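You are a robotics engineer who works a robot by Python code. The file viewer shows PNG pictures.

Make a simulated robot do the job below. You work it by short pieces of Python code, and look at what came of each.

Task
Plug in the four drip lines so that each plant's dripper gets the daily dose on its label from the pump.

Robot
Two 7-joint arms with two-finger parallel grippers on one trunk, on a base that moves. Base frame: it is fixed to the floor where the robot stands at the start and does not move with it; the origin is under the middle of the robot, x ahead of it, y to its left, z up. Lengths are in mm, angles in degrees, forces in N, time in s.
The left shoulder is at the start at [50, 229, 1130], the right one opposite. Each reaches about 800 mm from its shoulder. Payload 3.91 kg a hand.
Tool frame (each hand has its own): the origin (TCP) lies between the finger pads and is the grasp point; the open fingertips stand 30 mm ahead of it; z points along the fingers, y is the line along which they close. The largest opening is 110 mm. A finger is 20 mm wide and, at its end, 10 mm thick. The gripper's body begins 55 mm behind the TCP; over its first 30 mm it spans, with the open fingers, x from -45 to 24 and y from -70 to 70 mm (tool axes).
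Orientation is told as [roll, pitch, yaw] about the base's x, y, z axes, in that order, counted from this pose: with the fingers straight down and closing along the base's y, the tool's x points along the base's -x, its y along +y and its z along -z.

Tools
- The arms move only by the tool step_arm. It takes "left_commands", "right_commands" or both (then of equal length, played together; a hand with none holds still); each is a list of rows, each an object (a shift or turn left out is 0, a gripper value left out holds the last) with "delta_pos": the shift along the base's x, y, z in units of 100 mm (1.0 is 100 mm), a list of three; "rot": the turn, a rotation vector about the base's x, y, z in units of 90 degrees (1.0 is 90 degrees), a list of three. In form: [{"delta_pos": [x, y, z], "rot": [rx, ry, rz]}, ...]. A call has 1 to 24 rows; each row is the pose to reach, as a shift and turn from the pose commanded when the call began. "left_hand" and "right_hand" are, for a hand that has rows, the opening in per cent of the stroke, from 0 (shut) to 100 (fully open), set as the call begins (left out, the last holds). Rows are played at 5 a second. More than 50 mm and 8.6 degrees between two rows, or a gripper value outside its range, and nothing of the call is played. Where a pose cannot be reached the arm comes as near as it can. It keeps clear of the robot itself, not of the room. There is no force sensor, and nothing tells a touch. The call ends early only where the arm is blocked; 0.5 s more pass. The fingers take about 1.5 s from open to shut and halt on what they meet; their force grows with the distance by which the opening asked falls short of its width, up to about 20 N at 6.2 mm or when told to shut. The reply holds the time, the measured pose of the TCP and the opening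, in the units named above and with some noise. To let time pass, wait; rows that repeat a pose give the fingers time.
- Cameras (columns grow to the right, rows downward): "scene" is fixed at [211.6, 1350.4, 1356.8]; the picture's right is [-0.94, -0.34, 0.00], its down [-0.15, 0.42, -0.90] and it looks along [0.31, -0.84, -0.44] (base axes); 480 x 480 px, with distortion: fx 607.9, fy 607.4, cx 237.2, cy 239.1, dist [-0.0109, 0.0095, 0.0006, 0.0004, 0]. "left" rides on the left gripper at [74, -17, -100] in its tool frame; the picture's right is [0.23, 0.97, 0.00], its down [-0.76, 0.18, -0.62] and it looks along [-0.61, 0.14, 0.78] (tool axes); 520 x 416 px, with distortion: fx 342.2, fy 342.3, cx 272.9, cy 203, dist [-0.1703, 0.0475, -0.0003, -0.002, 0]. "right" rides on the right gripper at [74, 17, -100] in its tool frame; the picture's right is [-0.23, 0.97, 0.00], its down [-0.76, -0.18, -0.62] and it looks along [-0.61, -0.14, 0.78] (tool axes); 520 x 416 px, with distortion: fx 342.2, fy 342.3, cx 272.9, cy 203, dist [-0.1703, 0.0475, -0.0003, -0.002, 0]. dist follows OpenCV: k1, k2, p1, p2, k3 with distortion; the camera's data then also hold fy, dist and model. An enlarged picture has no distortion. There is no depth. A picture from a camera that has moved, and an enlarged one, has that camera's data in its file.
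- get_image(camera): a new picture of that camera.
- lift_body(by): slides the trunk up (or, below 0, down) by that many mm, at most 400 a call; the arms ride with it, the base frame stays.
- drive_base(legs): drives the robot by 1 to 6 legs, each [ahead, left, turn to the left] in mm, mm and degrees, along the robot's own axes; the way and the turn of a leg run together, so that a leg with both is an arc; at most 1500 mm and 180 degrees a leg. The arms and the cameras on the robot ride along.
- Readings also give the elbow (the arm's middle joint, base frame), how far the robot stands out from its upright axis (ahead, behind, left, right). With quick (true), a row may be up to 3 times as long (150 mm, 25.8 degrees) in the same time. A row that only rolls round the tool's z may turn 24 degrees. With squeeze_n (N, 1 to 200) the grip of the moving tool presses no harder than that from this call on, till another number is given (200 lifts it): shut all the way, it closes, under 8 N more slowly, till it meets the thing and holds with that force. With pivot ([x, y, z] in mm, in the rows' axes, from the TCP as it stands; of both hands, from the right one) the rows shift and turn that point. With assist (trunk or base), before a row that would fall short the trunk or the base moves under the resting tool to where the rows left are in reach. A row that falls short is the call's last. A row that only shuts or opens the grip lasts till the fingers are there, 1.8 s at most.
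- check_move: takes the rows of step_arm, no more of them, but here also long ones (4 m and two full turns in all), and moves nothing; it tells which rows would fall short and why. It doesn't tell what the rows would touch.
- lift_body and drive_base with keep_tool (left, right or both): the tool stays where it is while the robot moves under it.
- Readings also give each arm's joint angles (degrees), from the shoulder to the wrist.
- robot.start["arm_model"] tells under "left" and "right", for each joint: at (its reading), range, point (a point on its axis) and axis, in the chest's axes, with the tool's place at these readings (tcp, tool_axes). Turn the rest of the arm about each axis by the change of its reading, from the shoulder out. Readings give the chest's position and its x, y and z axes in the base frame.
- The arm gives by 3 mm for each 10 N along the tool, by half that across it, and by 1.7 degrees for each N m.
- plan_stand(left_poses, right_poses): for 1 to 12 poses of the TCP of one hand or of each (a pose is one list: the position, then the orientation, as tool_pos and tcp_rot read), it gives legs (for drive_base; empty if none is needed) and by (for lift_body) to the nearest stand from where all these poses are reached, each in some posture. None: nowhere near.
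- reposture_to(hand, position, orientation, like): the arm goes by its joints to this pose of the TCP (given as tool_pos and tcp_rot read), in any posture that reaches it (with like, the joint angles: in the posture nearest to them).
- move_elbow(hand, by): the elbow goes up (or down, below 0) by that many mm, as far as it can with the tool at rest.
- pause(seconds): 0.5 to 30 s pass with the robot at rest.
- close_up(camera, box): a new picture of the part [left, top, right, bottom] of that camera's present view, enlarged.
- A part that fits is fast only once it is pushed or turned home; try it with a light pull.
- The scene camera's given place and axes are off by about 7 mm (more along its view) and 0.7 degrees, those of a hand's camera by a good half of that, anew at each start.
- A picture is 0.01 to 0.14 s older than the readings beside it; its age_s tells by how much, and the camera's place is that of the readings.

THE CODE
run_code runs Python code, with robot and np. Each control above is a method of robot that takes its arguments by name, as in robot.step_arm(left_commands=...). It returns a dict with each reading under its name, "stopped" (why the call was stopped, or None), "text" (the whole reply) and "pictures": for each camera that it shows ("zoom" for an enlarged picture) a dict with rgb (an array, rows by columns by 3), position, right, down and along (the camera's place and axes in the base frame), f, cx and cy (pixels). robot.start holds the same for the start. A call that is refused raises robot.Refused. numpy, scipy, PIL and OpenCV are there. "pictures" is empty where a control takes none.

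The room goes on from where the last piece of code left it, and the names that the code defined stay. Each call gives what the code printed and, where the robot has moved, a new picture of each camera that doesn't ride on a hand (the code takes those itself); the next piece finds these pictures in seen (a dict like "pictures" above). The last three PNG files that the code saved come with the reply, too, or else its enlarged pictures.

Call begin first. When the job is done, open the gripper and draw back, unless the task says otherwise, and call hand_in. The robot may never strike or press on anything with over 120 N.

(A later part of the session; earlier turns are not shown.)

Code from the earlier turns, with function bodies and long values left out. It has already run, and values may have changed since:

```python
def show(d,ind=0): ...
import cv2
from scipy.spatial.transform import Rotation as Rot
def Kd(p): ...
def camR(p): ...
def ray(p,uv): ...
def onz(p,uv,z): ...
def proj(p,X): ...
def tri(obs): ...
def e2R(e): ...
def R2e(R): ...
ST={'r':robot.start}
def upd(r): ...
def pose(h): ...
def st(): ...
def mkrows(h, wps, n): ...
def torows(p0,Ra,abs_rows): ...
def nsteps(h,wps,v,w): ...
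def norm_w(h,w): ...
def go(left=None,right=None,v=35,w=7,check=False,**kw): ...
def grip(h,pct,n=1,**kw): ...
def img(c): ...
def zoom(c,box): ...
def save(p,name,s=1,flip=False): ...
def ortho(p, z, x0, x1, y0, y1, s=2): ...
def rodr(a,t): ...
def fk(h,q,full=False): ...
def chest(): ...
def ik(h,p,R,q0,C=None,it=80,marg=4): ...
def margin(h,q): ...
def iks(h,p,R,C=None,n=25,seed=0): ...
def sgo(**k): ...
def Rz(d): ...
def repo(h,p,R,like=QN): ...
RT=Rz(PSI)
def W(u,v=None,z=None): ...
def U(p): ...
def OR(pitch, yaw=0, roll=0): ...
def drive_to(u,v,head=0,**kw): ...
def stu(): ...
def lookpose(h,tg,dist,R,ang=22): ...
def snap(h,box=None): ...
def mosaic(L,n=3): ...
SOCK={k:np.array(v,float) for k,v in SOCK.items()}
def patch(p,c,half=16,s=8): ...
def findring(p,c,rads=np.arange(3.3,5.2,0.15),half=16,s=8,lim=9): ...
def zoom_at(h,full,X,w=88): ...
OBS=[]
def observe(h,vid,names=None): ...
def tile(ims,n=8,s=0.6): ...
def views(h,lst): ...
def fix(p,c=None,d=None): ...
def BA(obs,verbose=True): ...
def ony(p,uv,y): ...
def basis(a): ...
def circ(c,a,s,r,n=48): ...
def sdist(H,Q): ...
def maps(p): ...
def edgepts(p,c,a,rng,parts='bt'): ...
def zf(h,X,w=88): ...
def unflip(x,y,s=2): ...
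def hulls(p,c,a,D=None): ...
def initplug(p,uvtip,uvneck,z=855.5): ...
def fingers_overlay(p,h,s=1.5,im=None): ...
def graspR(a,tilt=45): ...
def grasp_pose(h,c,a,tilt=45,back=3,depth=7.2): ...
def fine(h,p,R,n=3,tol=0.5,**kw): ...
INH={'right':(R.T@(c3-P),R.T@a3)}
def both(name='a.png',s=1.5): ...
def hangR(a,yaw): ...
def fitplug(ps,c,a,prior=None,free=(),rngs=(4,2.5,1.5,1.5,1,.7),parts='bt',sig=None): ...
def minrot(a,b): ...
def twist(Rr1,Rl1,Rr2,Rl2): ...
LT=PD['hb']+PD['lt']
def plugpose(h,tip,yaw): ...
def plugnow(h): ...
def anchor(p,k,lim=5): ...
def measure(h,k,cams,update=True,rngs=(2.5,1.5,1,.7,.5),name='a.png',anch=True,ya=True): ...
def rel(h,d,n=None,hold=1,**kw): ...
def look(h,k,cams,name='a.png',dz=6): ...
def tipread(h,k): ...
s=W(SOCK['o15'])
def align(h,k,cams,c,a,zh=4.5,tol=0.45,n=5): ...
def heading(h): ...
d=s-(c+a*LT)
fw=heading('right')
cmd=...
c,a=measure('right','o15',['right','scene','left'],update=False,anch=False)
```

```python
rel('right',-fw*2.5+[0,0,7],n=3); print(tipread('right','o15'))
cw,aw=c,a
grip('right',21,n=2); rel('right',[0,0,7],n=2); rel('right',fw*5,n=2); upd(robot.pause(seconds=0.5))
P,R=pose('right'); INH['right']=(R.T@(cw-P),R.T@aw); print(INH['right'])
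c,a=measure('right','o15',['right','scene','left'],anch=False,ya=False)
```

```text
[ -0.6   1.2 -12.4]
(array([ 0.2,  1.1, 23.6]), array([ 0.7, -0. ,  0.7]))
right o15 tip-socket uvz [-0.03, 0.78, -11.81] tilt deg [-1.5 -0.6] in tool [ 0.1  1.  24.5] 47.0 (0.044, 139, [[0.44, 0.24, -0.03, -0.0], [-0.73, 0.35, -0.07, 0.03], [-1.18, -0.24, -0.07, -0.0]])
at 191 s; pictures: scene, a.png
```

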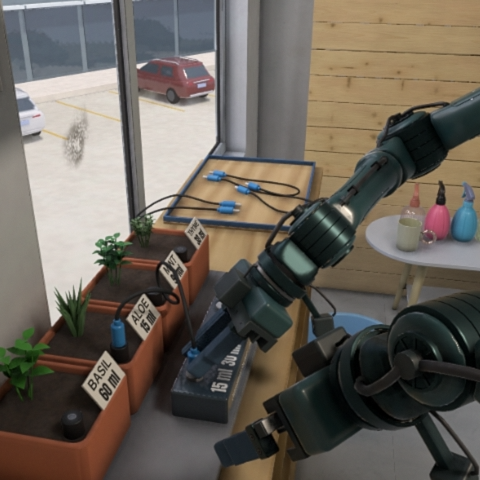

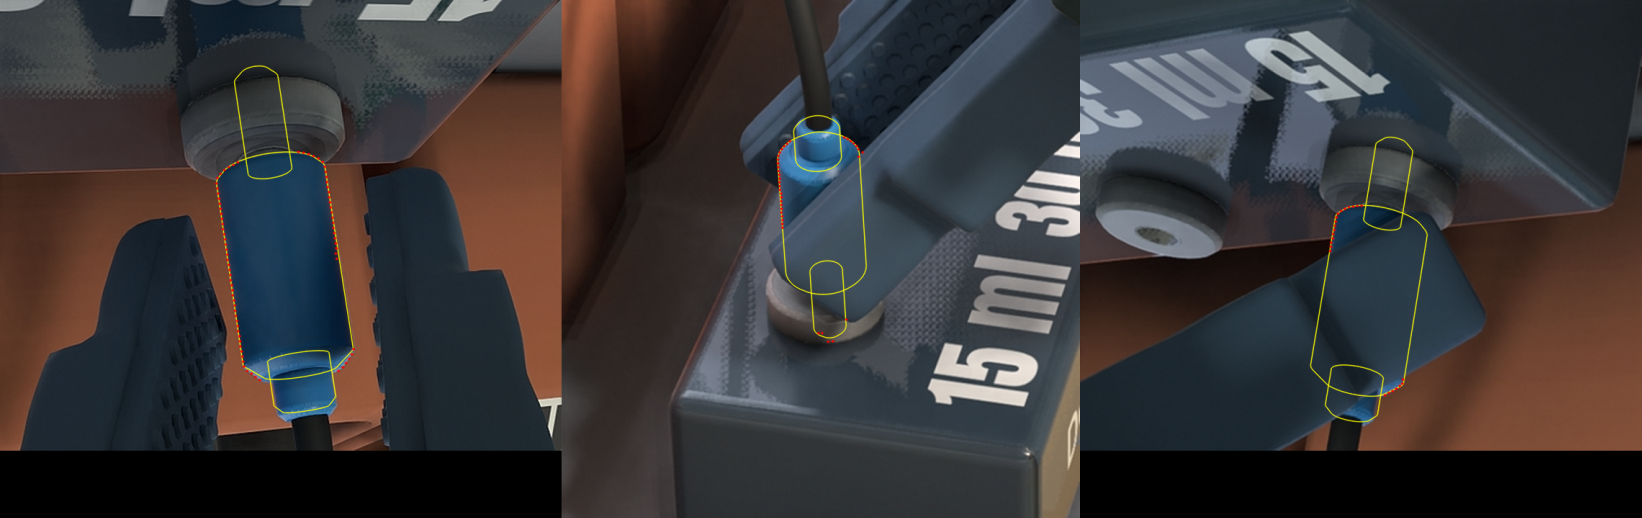

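```python
rel('right',[0,0,3],n=1); grip('right',0,n=3); P,R=pose('right'); INH['right']=(R.T@(c-P),R.T@a); cmd=-11.7
for dz,df in[(-5,1.0),(-4,1.2)]:
    r=rel('right',fw*df+[0,0,dz],n=3,hold=2); cmd+=dz; print(cmd,tipread('right','o15'),R2e(RT.T@pose('right')[1]),ST['r']['right_gripper_width'])
    if r['stopped']: break
c,a=measure('right','o15',['right','scene','left'],update=False,anch=False,name=None)
look('right','o15',['right','scene','left'],'b.png')
```

```text
-16.7 [  0.8   1.1 -12.4] [ -0.5 -45.5  25.6] 13.7
-20.7 [ -0.4   0.8 -14.7] [ -0.4 -45.7  25.6] 13.7
right o15 tip-socket uvz [-0.51, 0.32, -13.71] tilt deg [-0.6 -0.6] in tool [ 3.4  0.3 26.2] 46.5 (0.062, 97, [[-0.61, -0.08, -0.05, 0.0], [0.26, -0.27, -0.0, -0.18], [0.36, -0.01, -0.06, 0.04]])
at 195 s; pictures: scene, b.png
```

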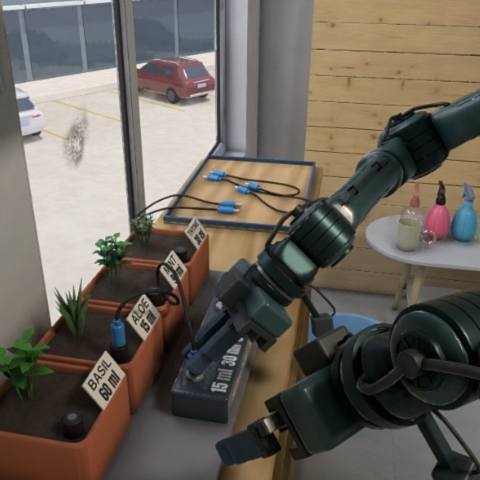

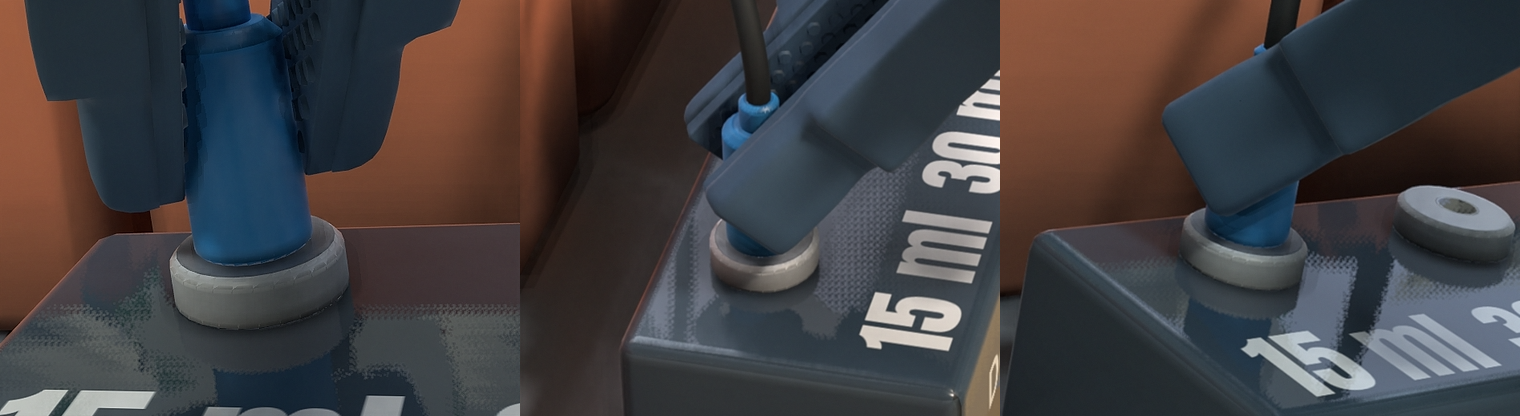

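```python
rel('right',-fw*2.2+[0,0,6.5],n=3,hold=2); t0=tipread('right','o15'); rel('right',-fw*0.8+[0,0,3.5],n=3,hold=3); t1=tipread('right','o15'); print(t0,t1)
c,a=measure('right','o15',['right','scene','left'],update=False,anch=False,name=None)
look('right','o15',['right','scene','left'],'b.png')
if (c+a*LT-s)[2]<-13.2:
    rel('right',fw*0.8+[0,0,-3.3],n=2); grip('right',24,n=2)
    P,R=pose('right'); go(right=(P-fw*70+[0,0,30],R),v=15)
    sgo(right=(W(480,520,1060),OR(-35,15)),right_hand=100); upd(robot.pause(seconds=1)); both(); stu()
```

```text
[ -0.5   0.7 -14.8] [ -0.5   0.8 -14.7]
right o15 tip-socket uvz [0.18, -0.37, -14.49] tilt deg [-0.9 -0.6] in tool [ 3.6 -0.6 27. ] 46.5 (0.046, 92, [[0.05, -0.56, -0.02, 0.0], [-0.19, -0.05, -0.08, -0.18], [-0.32, 0.38, -0.02, 0.0]])
OFF right [1.4 3.  1.3] 0.1
left uvz [ 442.1  921.9 1008.5] e [  0.1 -42.  -39.7] w 109.9 q [36.5, 82.5, -59.3, 126.0, 65.0, -34.0, 9.2] elb [ 125.1 1195.5 1231.1]
right uvz [ 481.8  522.7 1061. ] e [  0.  -34.9  14.9] w 110.1 q [61.4, 46.1, -69.1, 125.1, 44.4, -81.6, 57.5] elb [ 273.7  214.6 1167.7]
stand [ 23.9 662.4   0. ] -0.7 chest z 1269.3 t 204.1
at 204 s; pictures: scene, b.png, a.png
```

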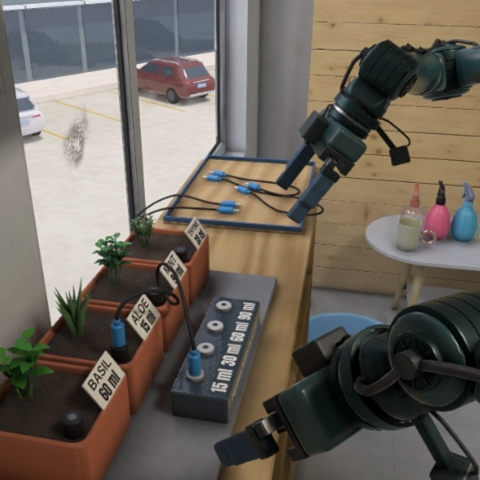

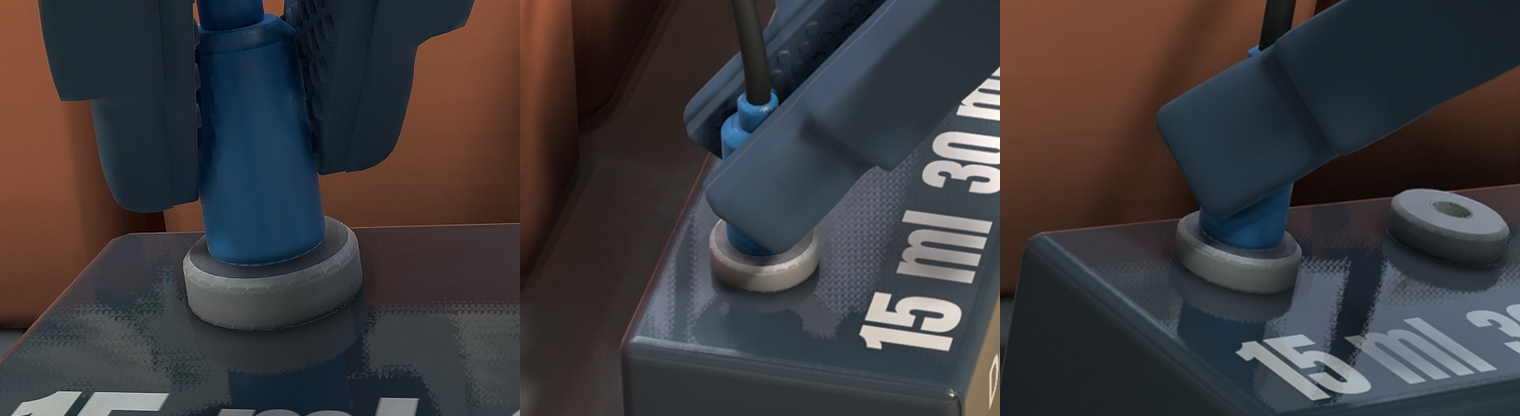

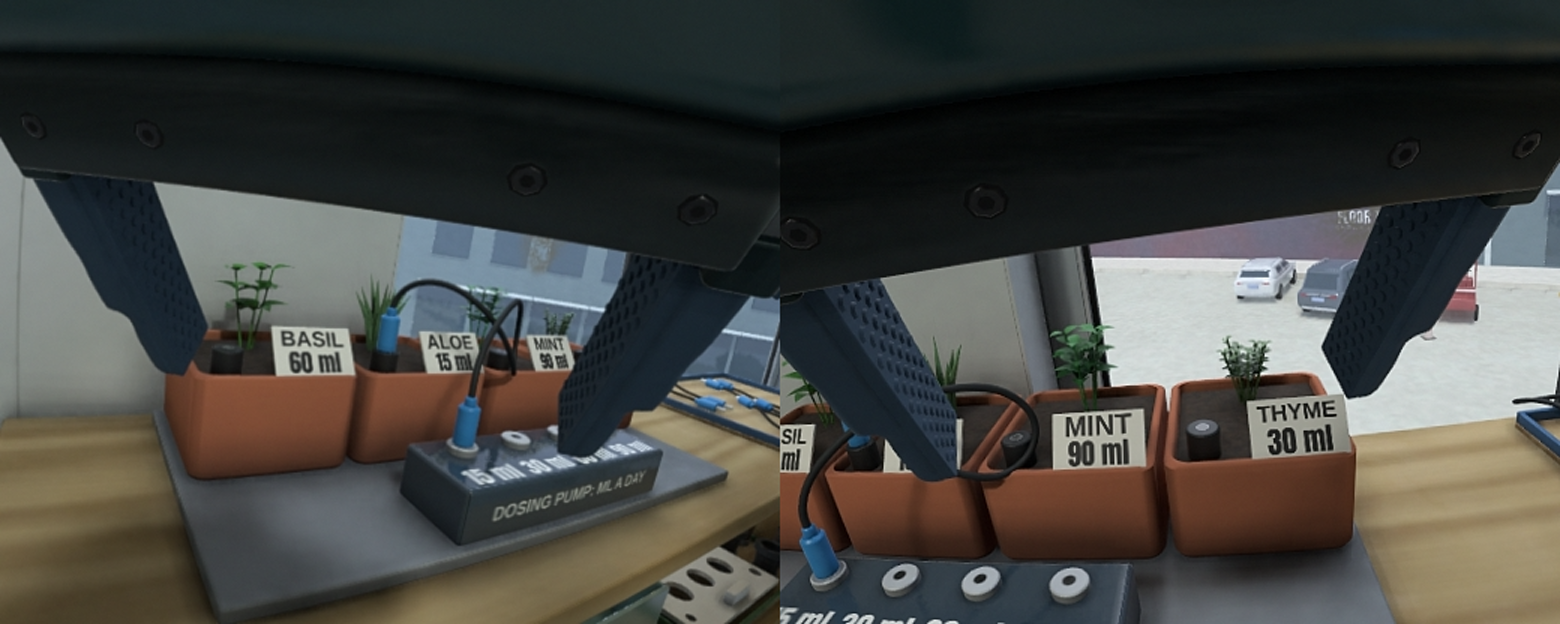

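```python
sgo(left=(W(480,830,1070),OR(-30,-10)),right=(W(480,500,1070),OR(-30,10)))
drive_to(20,60); drive_to(110,60)
sgo(left=(W(570,150,1050),OR(-10,-10)),right=(W(570,-60,1050),OR(-10,10)),v=30); stu()
upd(robot.pause(seconds=0.5))
TL=fix(snap('left'));TR=fix(snap('right')); save(TL,'a.png',2,True); save(TR,'b.png',2,True)
z=zf('right',W(590,35,852),150); save(z,'c.png',2,True)
```

```text
stand [22.9 67.1  0. ] -0.09999999999999964
stand [112.1  56.8   0. ] 0.0
OFF left [-2.1 -2.9  0.1] 0.2
left uvz [ 567.5  147.4 1050.1] e [ -0.1 -10.1  -9.9] w 109.9 q [63.7, 28.0, -64.2, 106.1, 61.5, -102.4, 57.6] elb [ 419.8  416.5 1150.7]
right uvz [ 567.9  -61.1 1050.6] e [  0.  -10.1  10. ] w 110.1 q [66.9, 34.8, -67.7, 108.4, 65.7, -98.0, 56.3] elb [ 405.7 -333.  1173.2]
stand [112.6  56.7   0. ] 0.0 chest z 1268.9 t 214.2
at 215 s; pictures: scene, a.png, b.png, c.png
```

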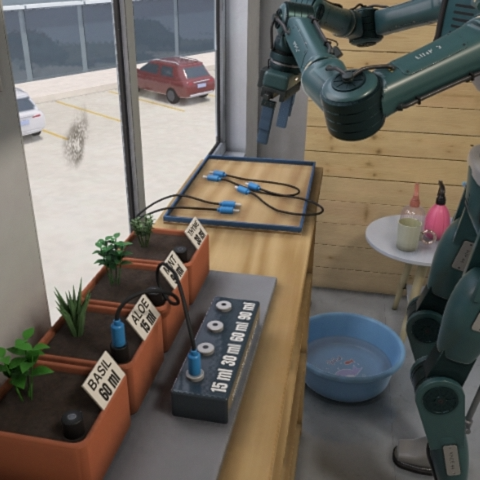

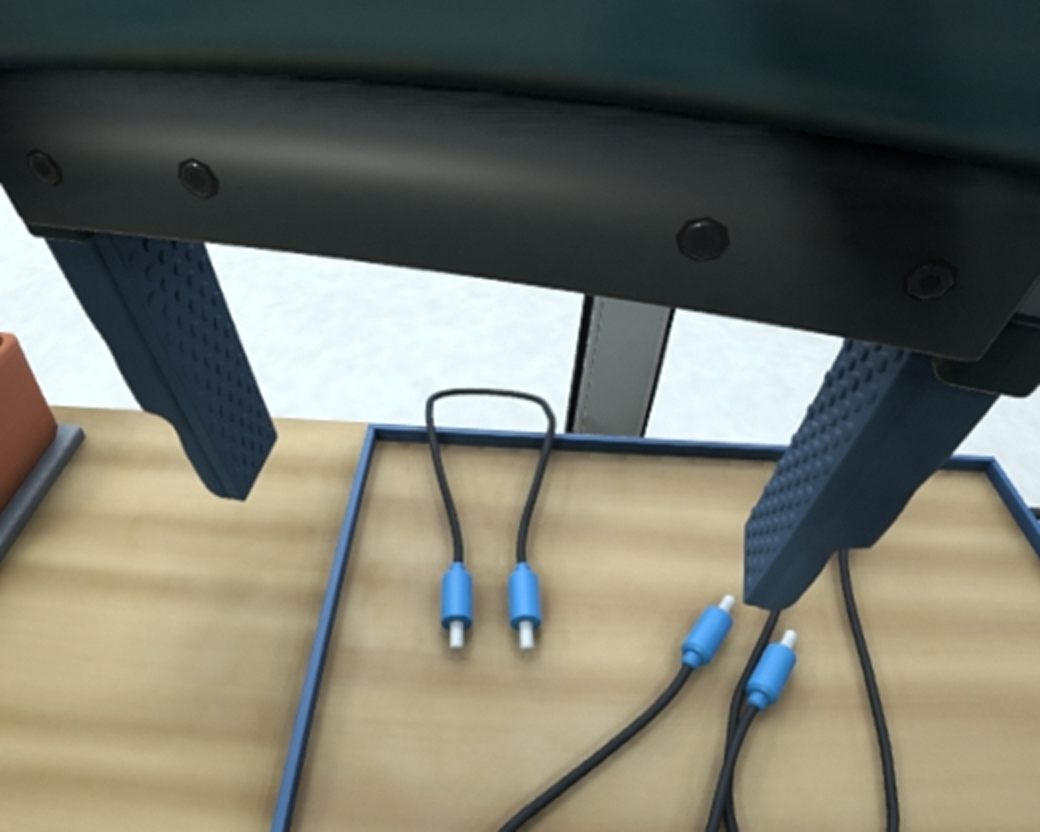

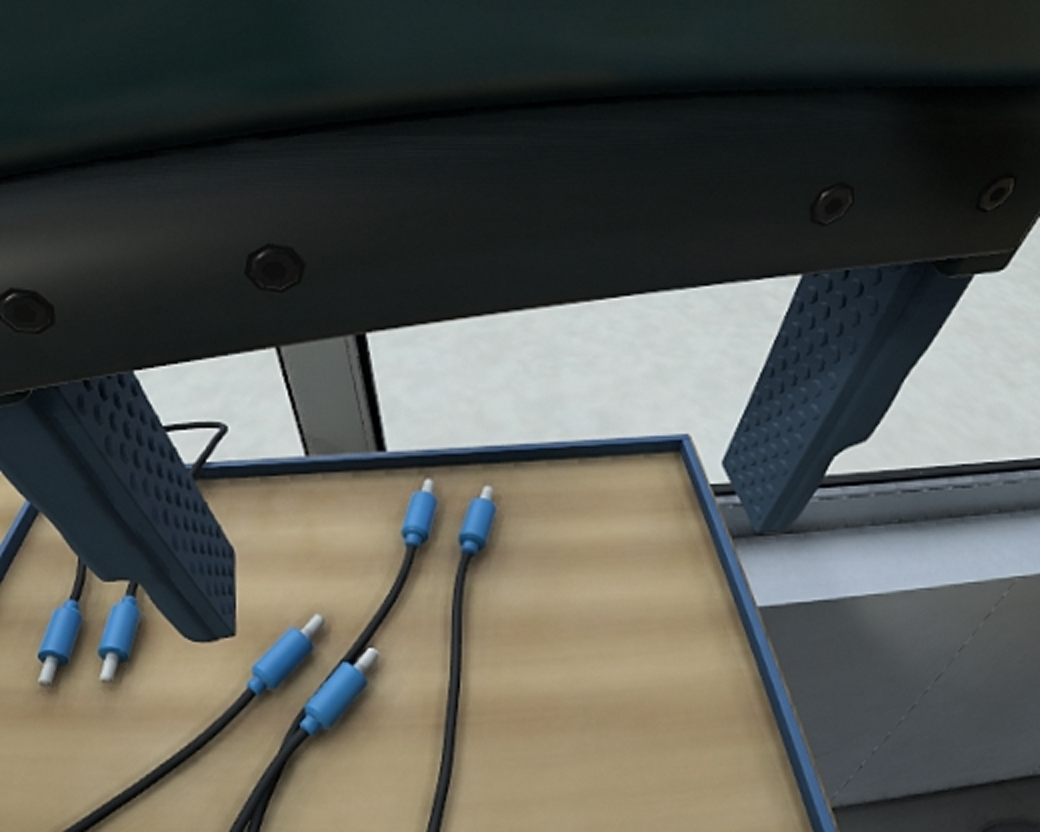

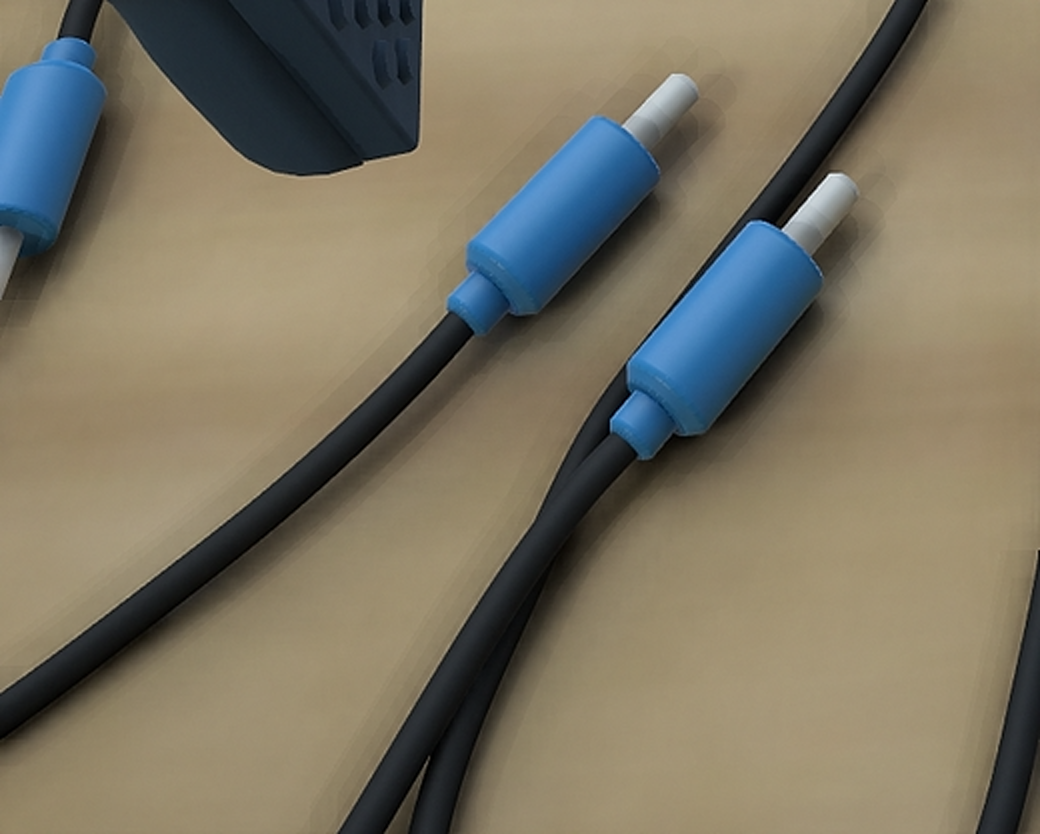

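```python
c,a=initplug(TL,unflip(730,598),unflip(686,666)); ps=[zf('left',c),zf('right',c)]
c,a,e,im=fitplug(ps,c,a,rngs=(2.5,1.5,1,.7)); print(U(c),U(a)*100,e); PD1=(c,a)
yaw=np.degrees(np.arctan2(*U(a)[1::-1])); print(yaw)
G=grasp_pose('left',c,a,back=6,depth=7.0)
print(sgo(right=lookpose('right',c+[0,0,15],310,OR(-32,55))))
print(sgo(left=[(W(620,130,1030),OR(-40,-25,60)),(W(620,100,1000),OR(-45,-30,130)),(G[0]+[0,0,45],G[1])],left_hand=20)); upd(robot.pause(seconds=1)); stu()
both()
```

```text
[650.1  42.9 855.1] [ 81.7 -57.7  -0.9] (0.04, 257, [[-0.03, -0.91, -0.04, 0.0], [0.15, 0.92, -0.12, -0.01]])
-35.21017058058518
OFF right [ 2.7 -0.   0.5] 0.3
True
NOT MOVED: left hand would fall short: row 22, 23 (row 22: the arm would meet the robot's body; short by 0.0 mm and 14.0 degrees; another posture of the arm reaches the last pose; with assist the robot looks for a place from which the rows are in reach)
False
left uvz [ 567.5  147.6 1050.1] e [ -0.1 -10.1  -9.9] w 109.9 q [63.5, 28.0, -64.3, 106.1, 61.4, -102.2, 57.5] elb [ 414.8  417.5 1154.3]
right uvz [ 564.6  -59.3 1006.3] e [  0.3 -32.1  54.8] w 110.1 q [55.5, 49.7, -68.4, 115.1, 64.9, -61.7, 6.2] elb [ 343.2 -396.5 1152.3]
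stand [112.6  56.7   0. ] 0.0 chest z 1271.5 t 217.9
at 218 s; pictures: scene, a.png
```

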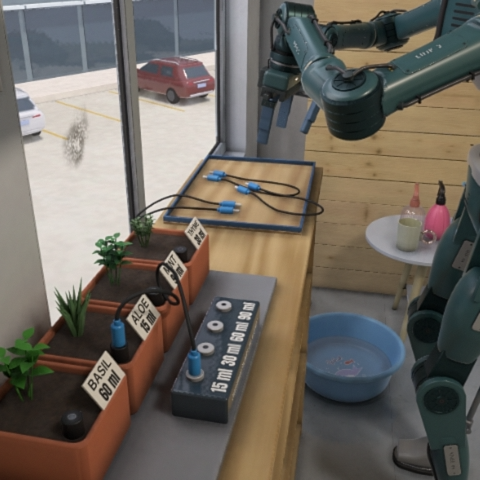

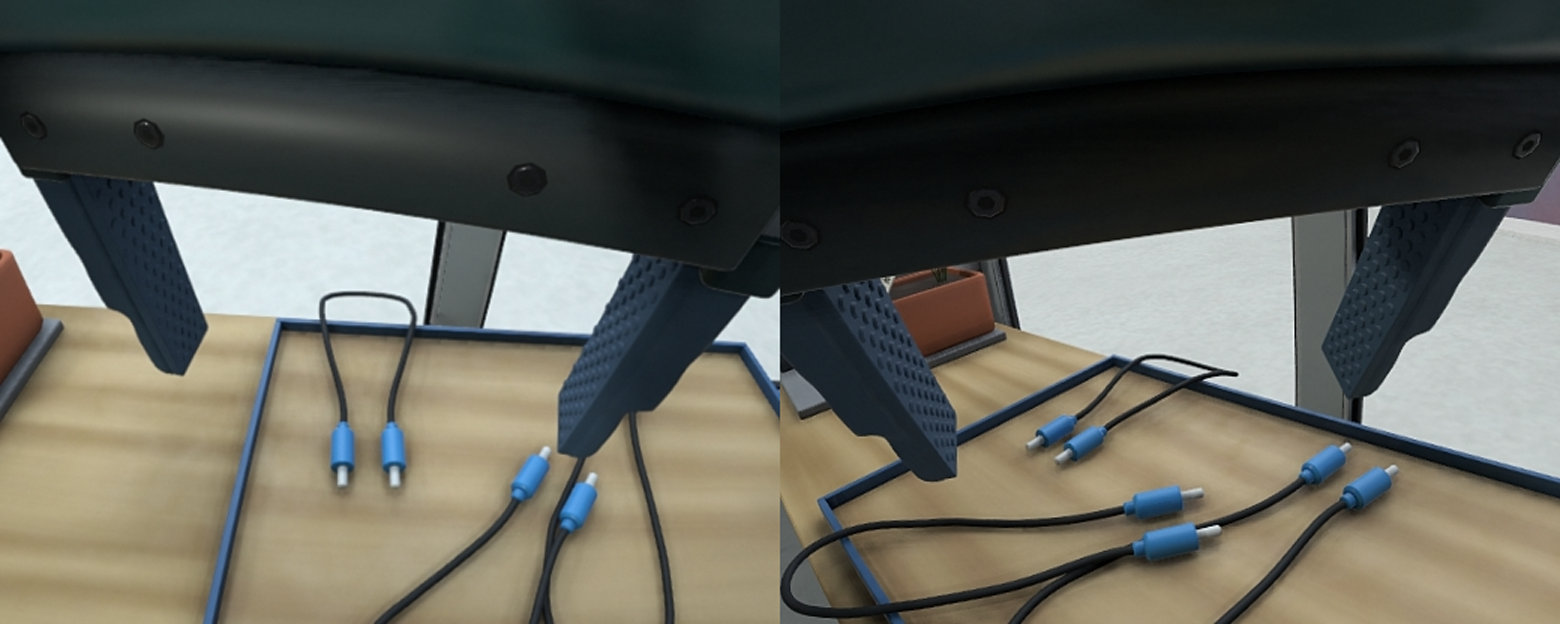

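```python
print(sgo(right=lookpose('right',c+[0,0,15],400,OR(-35,55))))
print(sgo(left=[(W(620,130,1030),OR(-40,-25,60)),(W(620,100,1000),OR(-45,-30,130)),(G[0]+[0,0,45],G[1])],left_hand=20)); upd(robot.pause(seconds=1)); stu()
both()
```

```text
True
NOT MOVED: left hand would fall short: row 22, 23 (row 22: the arm would meet the robot's body; short by 0.0 mm and 12.0 degrees; another posture of the arm reaches the last pose; with assist the robot looks for a place from which the rows are in reach)
False
left uvz [ 567.5  147.5 1050.1] e [ -0.1 -10.1  -9.9] w 109.9 q [63.5, 28.0, -64.3, 106.1, 61.4, -102.2, 57.5] elb [ 414.8  417.5 1154.3]
right uvz [ 506.1 -119.  1046.2] e [ -0.2 -35.   55.4] w 110.1 q [52.5, 69.2, -63.3, 130.2, 72.8, -56.3, 3.0] elb [ 267.5 -454.7 1202.5]
stand [112.6  56.7   0. ] 0.0 chest z 1271.5 t 220.0
at 220 s; pictures: scene, a.png
```

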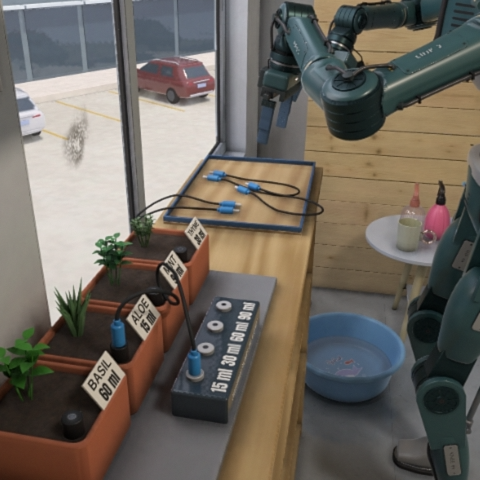

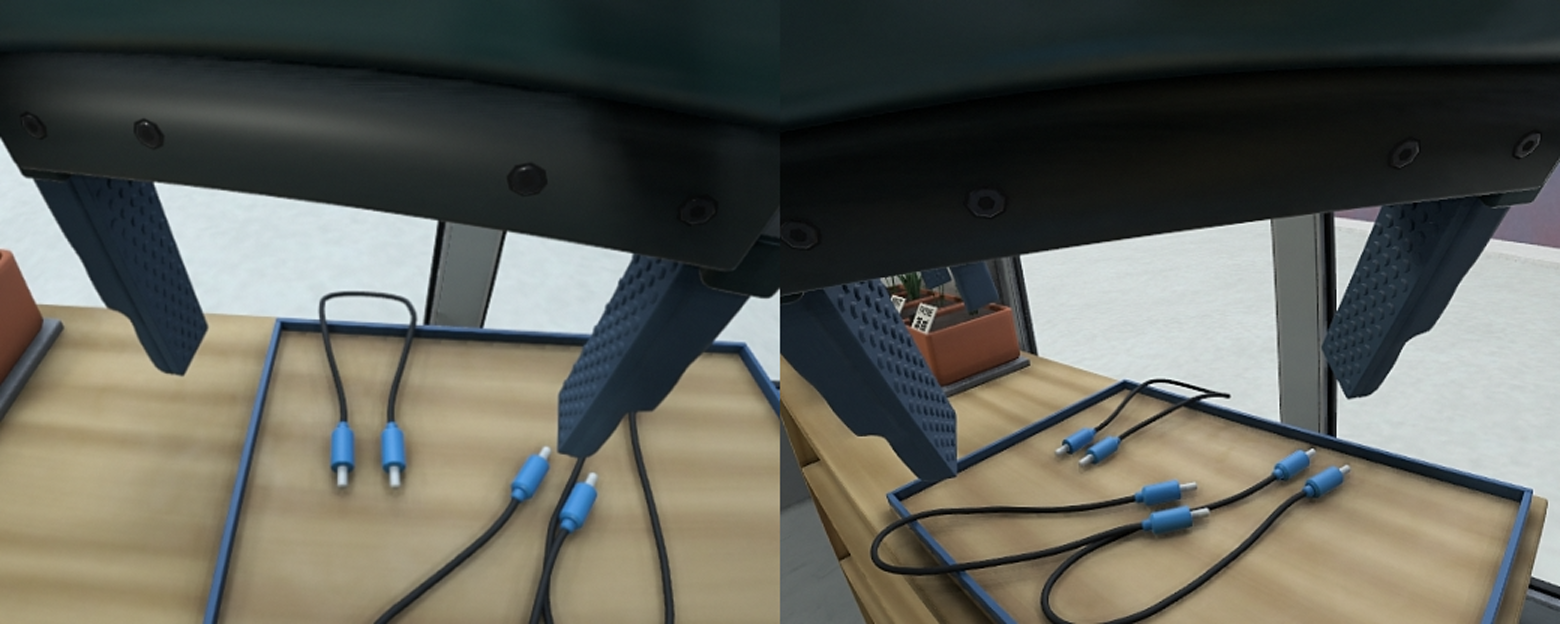

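```python
go(left=[(W(620,130,1030),OR(-40,-25,60)),(W(620,100,1000),OR(-45,-30,130))],check=True)
go(left=[(W(620,130,1030),OR(-40,-25,60)),(W(620,100,1000),OR(-45,-30,130)),(W(630,80,1000),G[1])],check=True)
go(left=[(W(630,80,1000),OR(-45,-35,0)),(W(630,80,1000),OR(-45,-35,90)),(W(630,80,1000),G[1]),(G[0]+[0,0,45],G[1])],check=True)
for q in iks('left',G[0]+[0,0,45],G[1],n=14): print(q)
```

```text
every row is in reach
left hand would fall short: row 22, 23 (row 22: the arm would meet the robot's body; short by 0.0 mm and 12.0 degrees; another posture of the arm reaches the last pose; with assist the robot looks for a place from which the rows are in reach)
left hand would fall short: row 20, 21 (row 20: the arm would meet the robot's body; short by 0.0 mm and 14.0 degrees; another posture of the arm reaches the last pose; with assist the robot looks for a place from which the rows are in reach)
[  69.4   24.  -103.3   92.7   25.8  -41.1 -114.6]
[  74.2   22.7 -109.8   92.7   25.1  -39.  -107.9]
[  45.4   23.   -71.6   92.7   24.6  -50.9 -143.1]
[  37.8   19.9  -61.3   92.7   22.8  -54.1 -152.3]
[  93.4   10.2 -137.6   92.7   15.   -30.8  -69.9]
[  27.    12.2  -45.4   92.7   18.7  -58.9 -167.3]
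[  31.    15.7  -51.5   92.7 -159.5   57.1   18.7]
[ 10.9 -19.  -10.2  92.7   2.9 -66.  152.5]
[  96.6    6.4 -143.    92.7   11.1  -29.6  -59.9]
[ 10.9 -19.  -10.2  92.7   2.9 -66.  152.5]
[ 10.9 -19.  -10.2  92.7   2.9 -66.  152.5]
[  29.8   14.7  -49.7   92.7 -160.    57.7   16.9]
at 220 s; pictures: scene
```

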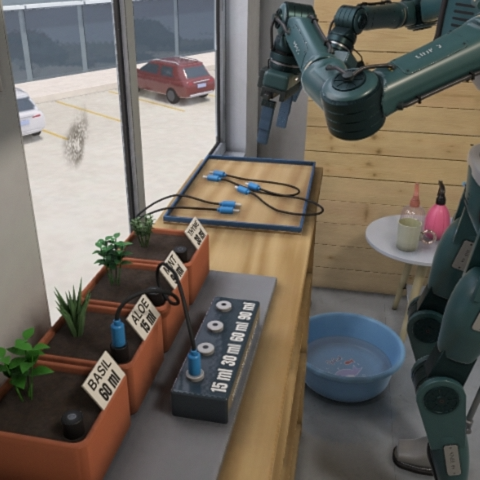

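```python
sgo(left=[(W(620,130,1030),OR(-40,-25,60)),(W(620,100,1000),OR(-45,-30,130))],left_hand=20); stu()
go(left=[(W(630,80,1000),G[1]),(G[0]+[0,0,45],G[1])],check=True)
```

```text
left uvz [621.7 100.5 999.8] e [  37.6   27.1 -150.6] w 22.3 q [79.6, 34.0, -103.0, 108.7, 32.5, -50.0, -61.4] elb [ 427.   447.2 1213.6]
right uvz [ 506.  -119.1 1046.2] e [ -0.2 -35.   55.4] w 110.1 q [52.7, 69.2, -63.2, 130.3, 73.2, -56.6, 3.1] elb [ 266.4 -455.2 1197.4]
stand [112.6  56.7   0. ] 0.0 chest z 1267.9 t 225.7
every row is in reach
at 226 s; pictures: scene
```

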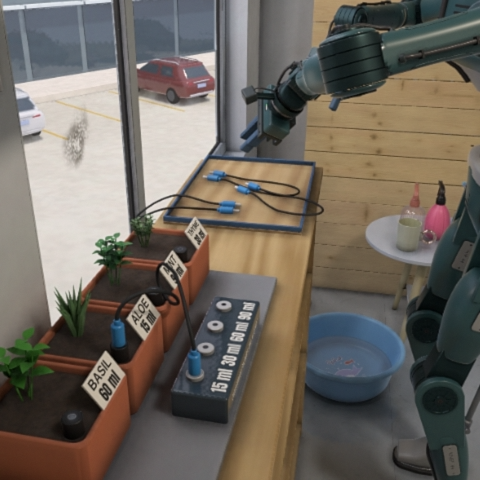

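```python
def torows(p0,Ra,abs_rows):
    out=[];prev=np.zeros(3)
    for p,R in abs_rows:
        rv=Rot.from_matrix(R@Ra.T).as_rotvec(); n=np.linalg.norm(rv)
        if n>1.0:
            alt=rv*(1-2*np.pi/n)
            if np.linalg.norm(alt-prev)<np.linalg.norm(rv-prev): rv=alt
        prev=rv; out.append({'delta_pos':[float(x) for x in (p-p0)/100],'rot':[float(x) for x in rv/(np.pi/2)]})
    return out
NOM={}
for h in('left','right'):
    L=[(o['tool'][1].T@camR(o['p'])) for o in OBS if o['h']==h]; T=[o['tool'][1].T@(o['p']['position']-o['tool'][0]) for o in OBS if o['h']==h]
    NOM[h]=(Rot.from_matrix(np.array(L)).mean().as_matrix(),np.mean(T,0)); print(h,np.mean(T,0),np.std(T,0))
def toolcam(h,p):
    raw=p.get('raw',p); R=camR(raw)@NOM[h][0].T; return raw['position']-R@NOM[h][1],R
sgo(left=[(W(630,80,1000),G[1]),(G[0]+[0,0,25],G[1])]); 
sgo(right=lookpose('right',c+[0,0,15],300,OR(-35,58))); upd(robot.pause(seconds=0.7))
ps=[zf('left',c,170),zf('right',c,110)]
c,a,e,im=fitplug(ps,c,a,sig=[.02,.7],rngs=(2.5,1.5,1,.7)); print(U(c),U(a)*100,e); P,R=toolcam('left',ps[0]); print('in tool',R.T@(c-P),R.T@a*100,P-pose('left')[0])
def fov(p,h,PR,im,off=0,s=1.5):
    P,R=PR; w=ST['r'][h+'_gripper_width']/2
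    for sg in(1,-1):
        for L in([[-10,sg*w,0],[-10,sg*w,30],[10,sg*w,30],[10,sg*w,0]],[[-10,sg*w,30],[-10,sg*(w+10),30],[10,sg*(w+10),30],[10,sg*w,30]]):
            uv=proj(p,np.array(L)@R.T+P); cv2.polylines(im,[((uv*s+(s-1)/2+[off,0])*16).astype('i4')],False,(0,255,0),1,cv2.LINE_AA,4)
    return im
im=np.ascontiguousarray(im); fov(ps[0],'left',(P,R),im); fov(ps[1],'left',(P,R),im,780); save(im,'a.png')
```

```text
left [ 73.4 -16.2 -98.8] [0.7 1.1 1. ]
right [  72.1   18.  -101.7] [0.6 1.  0.9]
[649.1  43.6 853.1] [ 81.7 -57.7   0.1] (0.041, 247, [[0.0, -0.0, 0.06, 0.06], [1.5, -0.21, -0.06, -0.01]])
in tool [-18.5   2.7  49.1] [71.2  0.  70.3] [-0.   3.  -1.1]
at 230 s; pictures: scene, a.png
```

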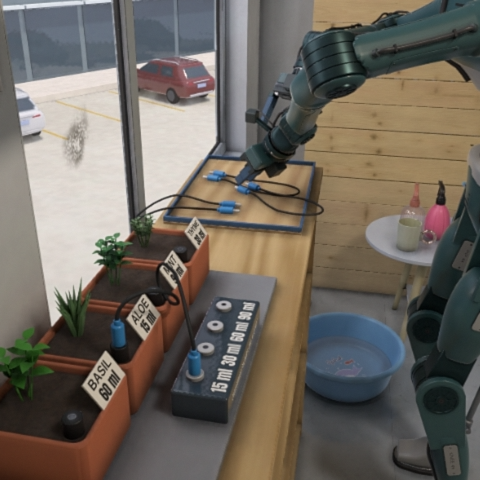

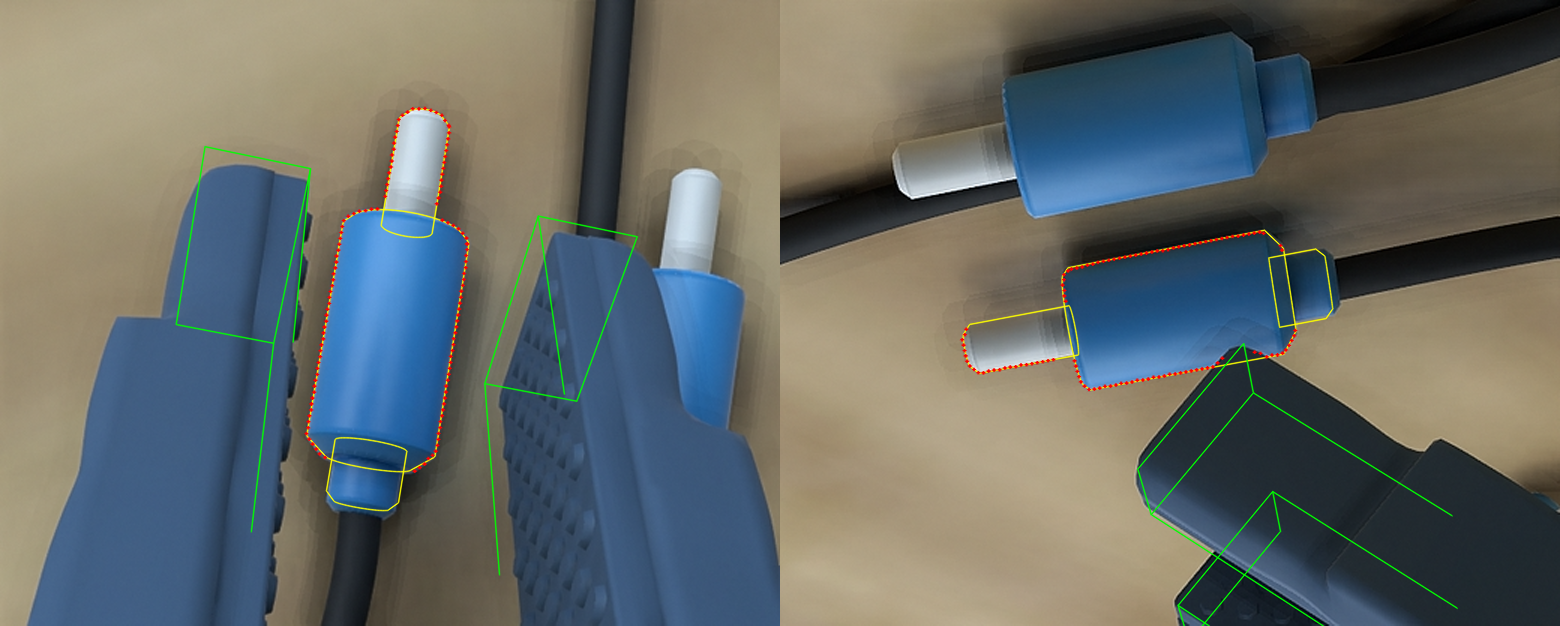

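```python
ah=a.copy(); ah[2]=0
rel('left',ah*4+R[:,1]*1.5+[0,0,-8],n=3,hold=0); rel('left',[0,0,-17],n=5,hold=2)
def inhand(h,cams,c,a,ws=(170,110),ya=False,rngs=(2.5,1.5,1,.7),name='a.png',sg=.7):
    ps=[zf(cm,c,w) for cm,w in zip(cams,ws)]; P,R=toolcam(h,ps[0])
    pr=(lambda cc,aa:[(R[:,1]@aa)/0.006]) if ya else None
    c,a,e,im=fitplug(ps,c,a,prior=pr,sig=[.02]+[sg]*(len(ps)-1),rngs=rngs); ct=R.T@(c-P); at=R.T@a
    print(U(c),U(a)*100,e); print('in tool',ct,at*100,'s_corner',round(float(at@(np.array([10,0,30])-ct)),1),'depth',round(float(-(P+R@[-10,0,30]-c)[2]),1))
    im=np.ascontiguousarray(im); off=0
    for p in ps: fov(p,h,(P,R),im,off); off+=int(p['rgb'].shape[1]*1.5)
    save(im,name); return c,a,ct,at,R
c,a,ct,at,R=inhand('left',['left','right'],c,a)
```

```text
[648.6  43.6 852.9] [ 81.7 -57.7  -1. ] (0.039, 195, [[0.0, -0.0, 0.02, 0.01], [1.78, -0.68, -0.14, -0.02]])
in tool [-3.7  1.1 27.9] [70.4 -0.  71. ] s_corner 11.2 depth 5.9
at 233 s; pictures: scene, a.png
```

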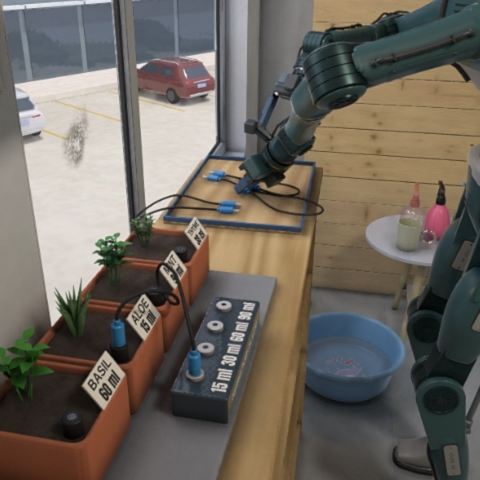

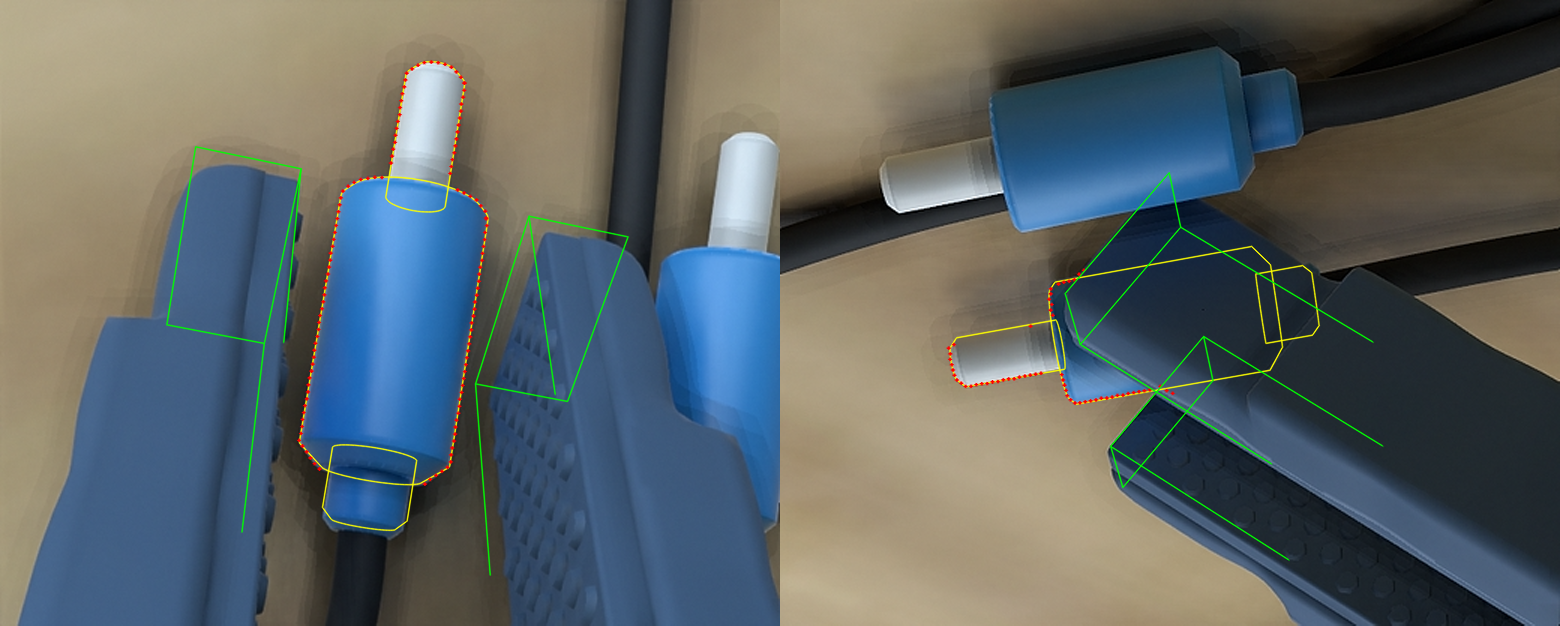

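```python
rel('left',[0,0,-1.0],n=1); grip('left',0,n=3); print(ST['r']['left_gripper_width'])
c,a,ct,at,R=inhand('left',['left','right'],c,a,ya=True); INH['left']=(ct,at)
sgo(right=(W(500,-170,1060),OR(-40,45)))
P,R=pose('left'); sgo(left=(P+W(-15,10,130),R),v=20); upd(robot.pause(seconds=1)); both('b.png'); save(snap('scene',[130,60,350,280]),'c.png',1.6)
```

```text
13.5
[649.5  43.4 853.1] [ 81.7 -57.7  -1. ] (0.019, 133, [[0.0, -0.0, 0.01, 0.03], [0.97, -0.4, -0.11, 0.04]])
in tool [-3.2  0.9 27.8] [70.3  0.1 71.1] s_corner 10.8 depth 6.3
at 238 s; pictures: scene, a.png, b.png, c.png
```

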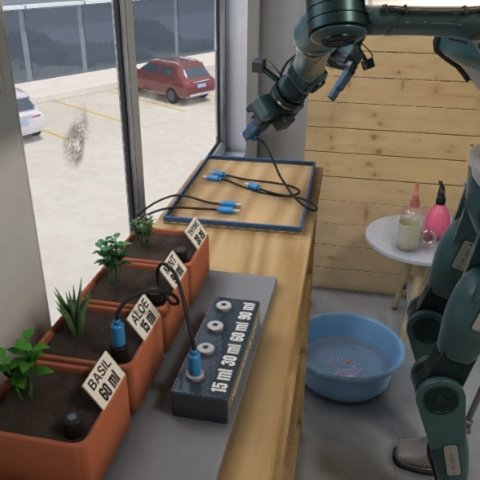

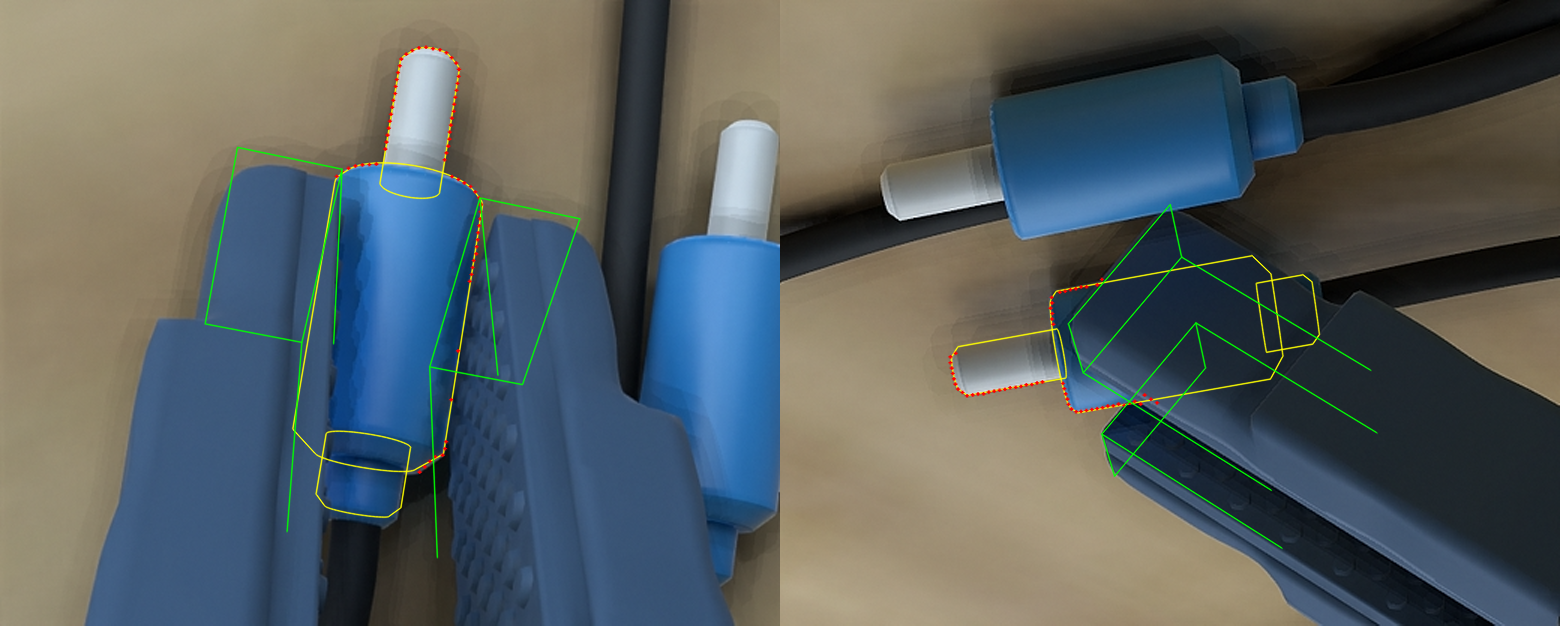

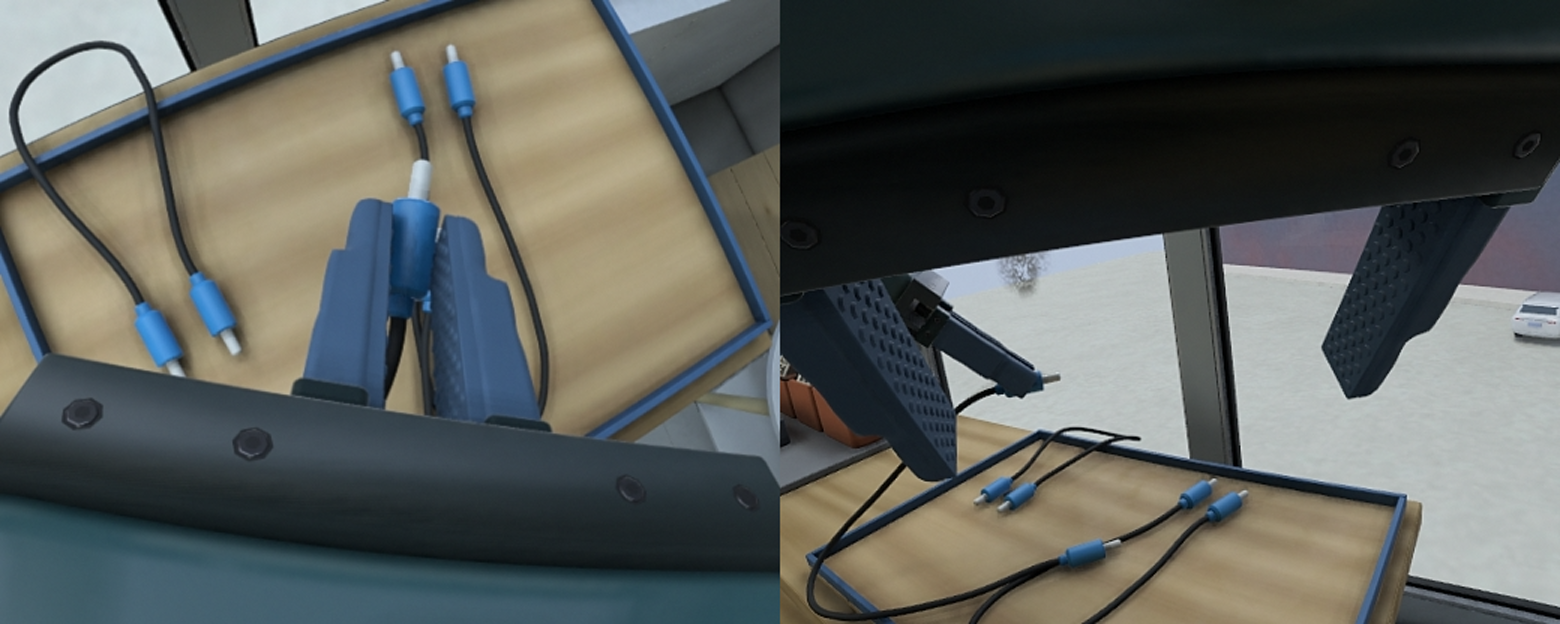

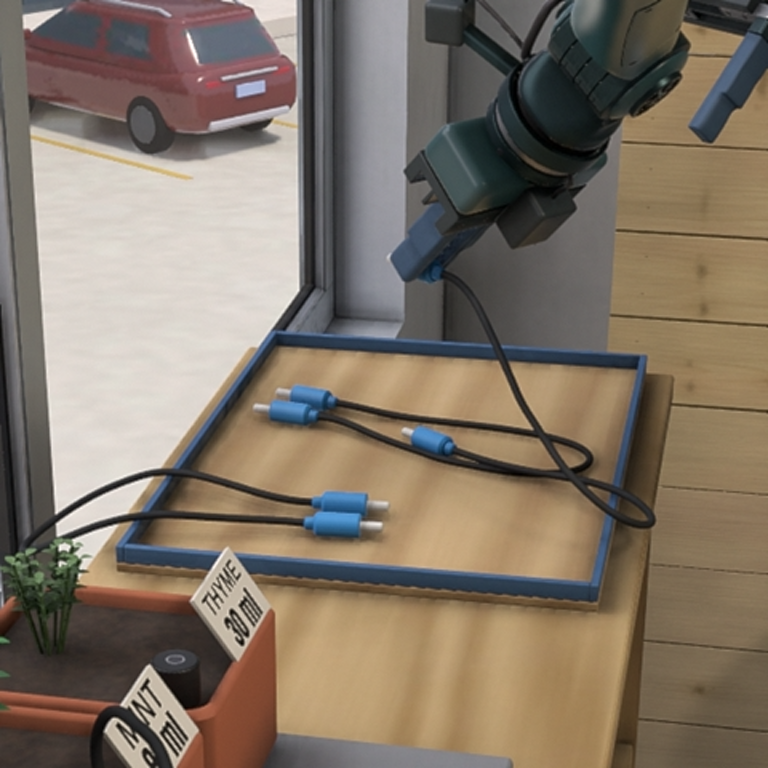

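```python
ok=sgo(left=[(W(630,60,1150),OR(-55,-35,180)),(W(650,50,1300),OR(-68,-35,170)),(W(680,40,1440),OR(-80,-35,155))],v=18); upd(robot.pause(seconds=3)); stu()
A,B=both(); Sx=fix(snap('scene',[170,40,330,200])); save(Sx,'b.png',1.5)
```

```text
left uvz [ 679.4   40.7 1439.7] e [  66.8   63.3 -146.1] w 13.5 q [121.0, 28.3, -92.5, 95.4, 57.9, -38.9, -94.3] elb [ 402.   418.9 1415.5]
right uvz [ 502.6 -168.7 1060.2] e [ -0.3 -39.9  45.5] w 110.1 q [47.8, 82.1, -60.7, 133.9, 71.9, -45.1, 8.2] elb [ 213.4 -474.5 1239.8]
stand [112.6  56.7   0. ] 0.0 chest z 1271.2 t 248.1
at 248 s; pictures: scene, a.png, b.png
```

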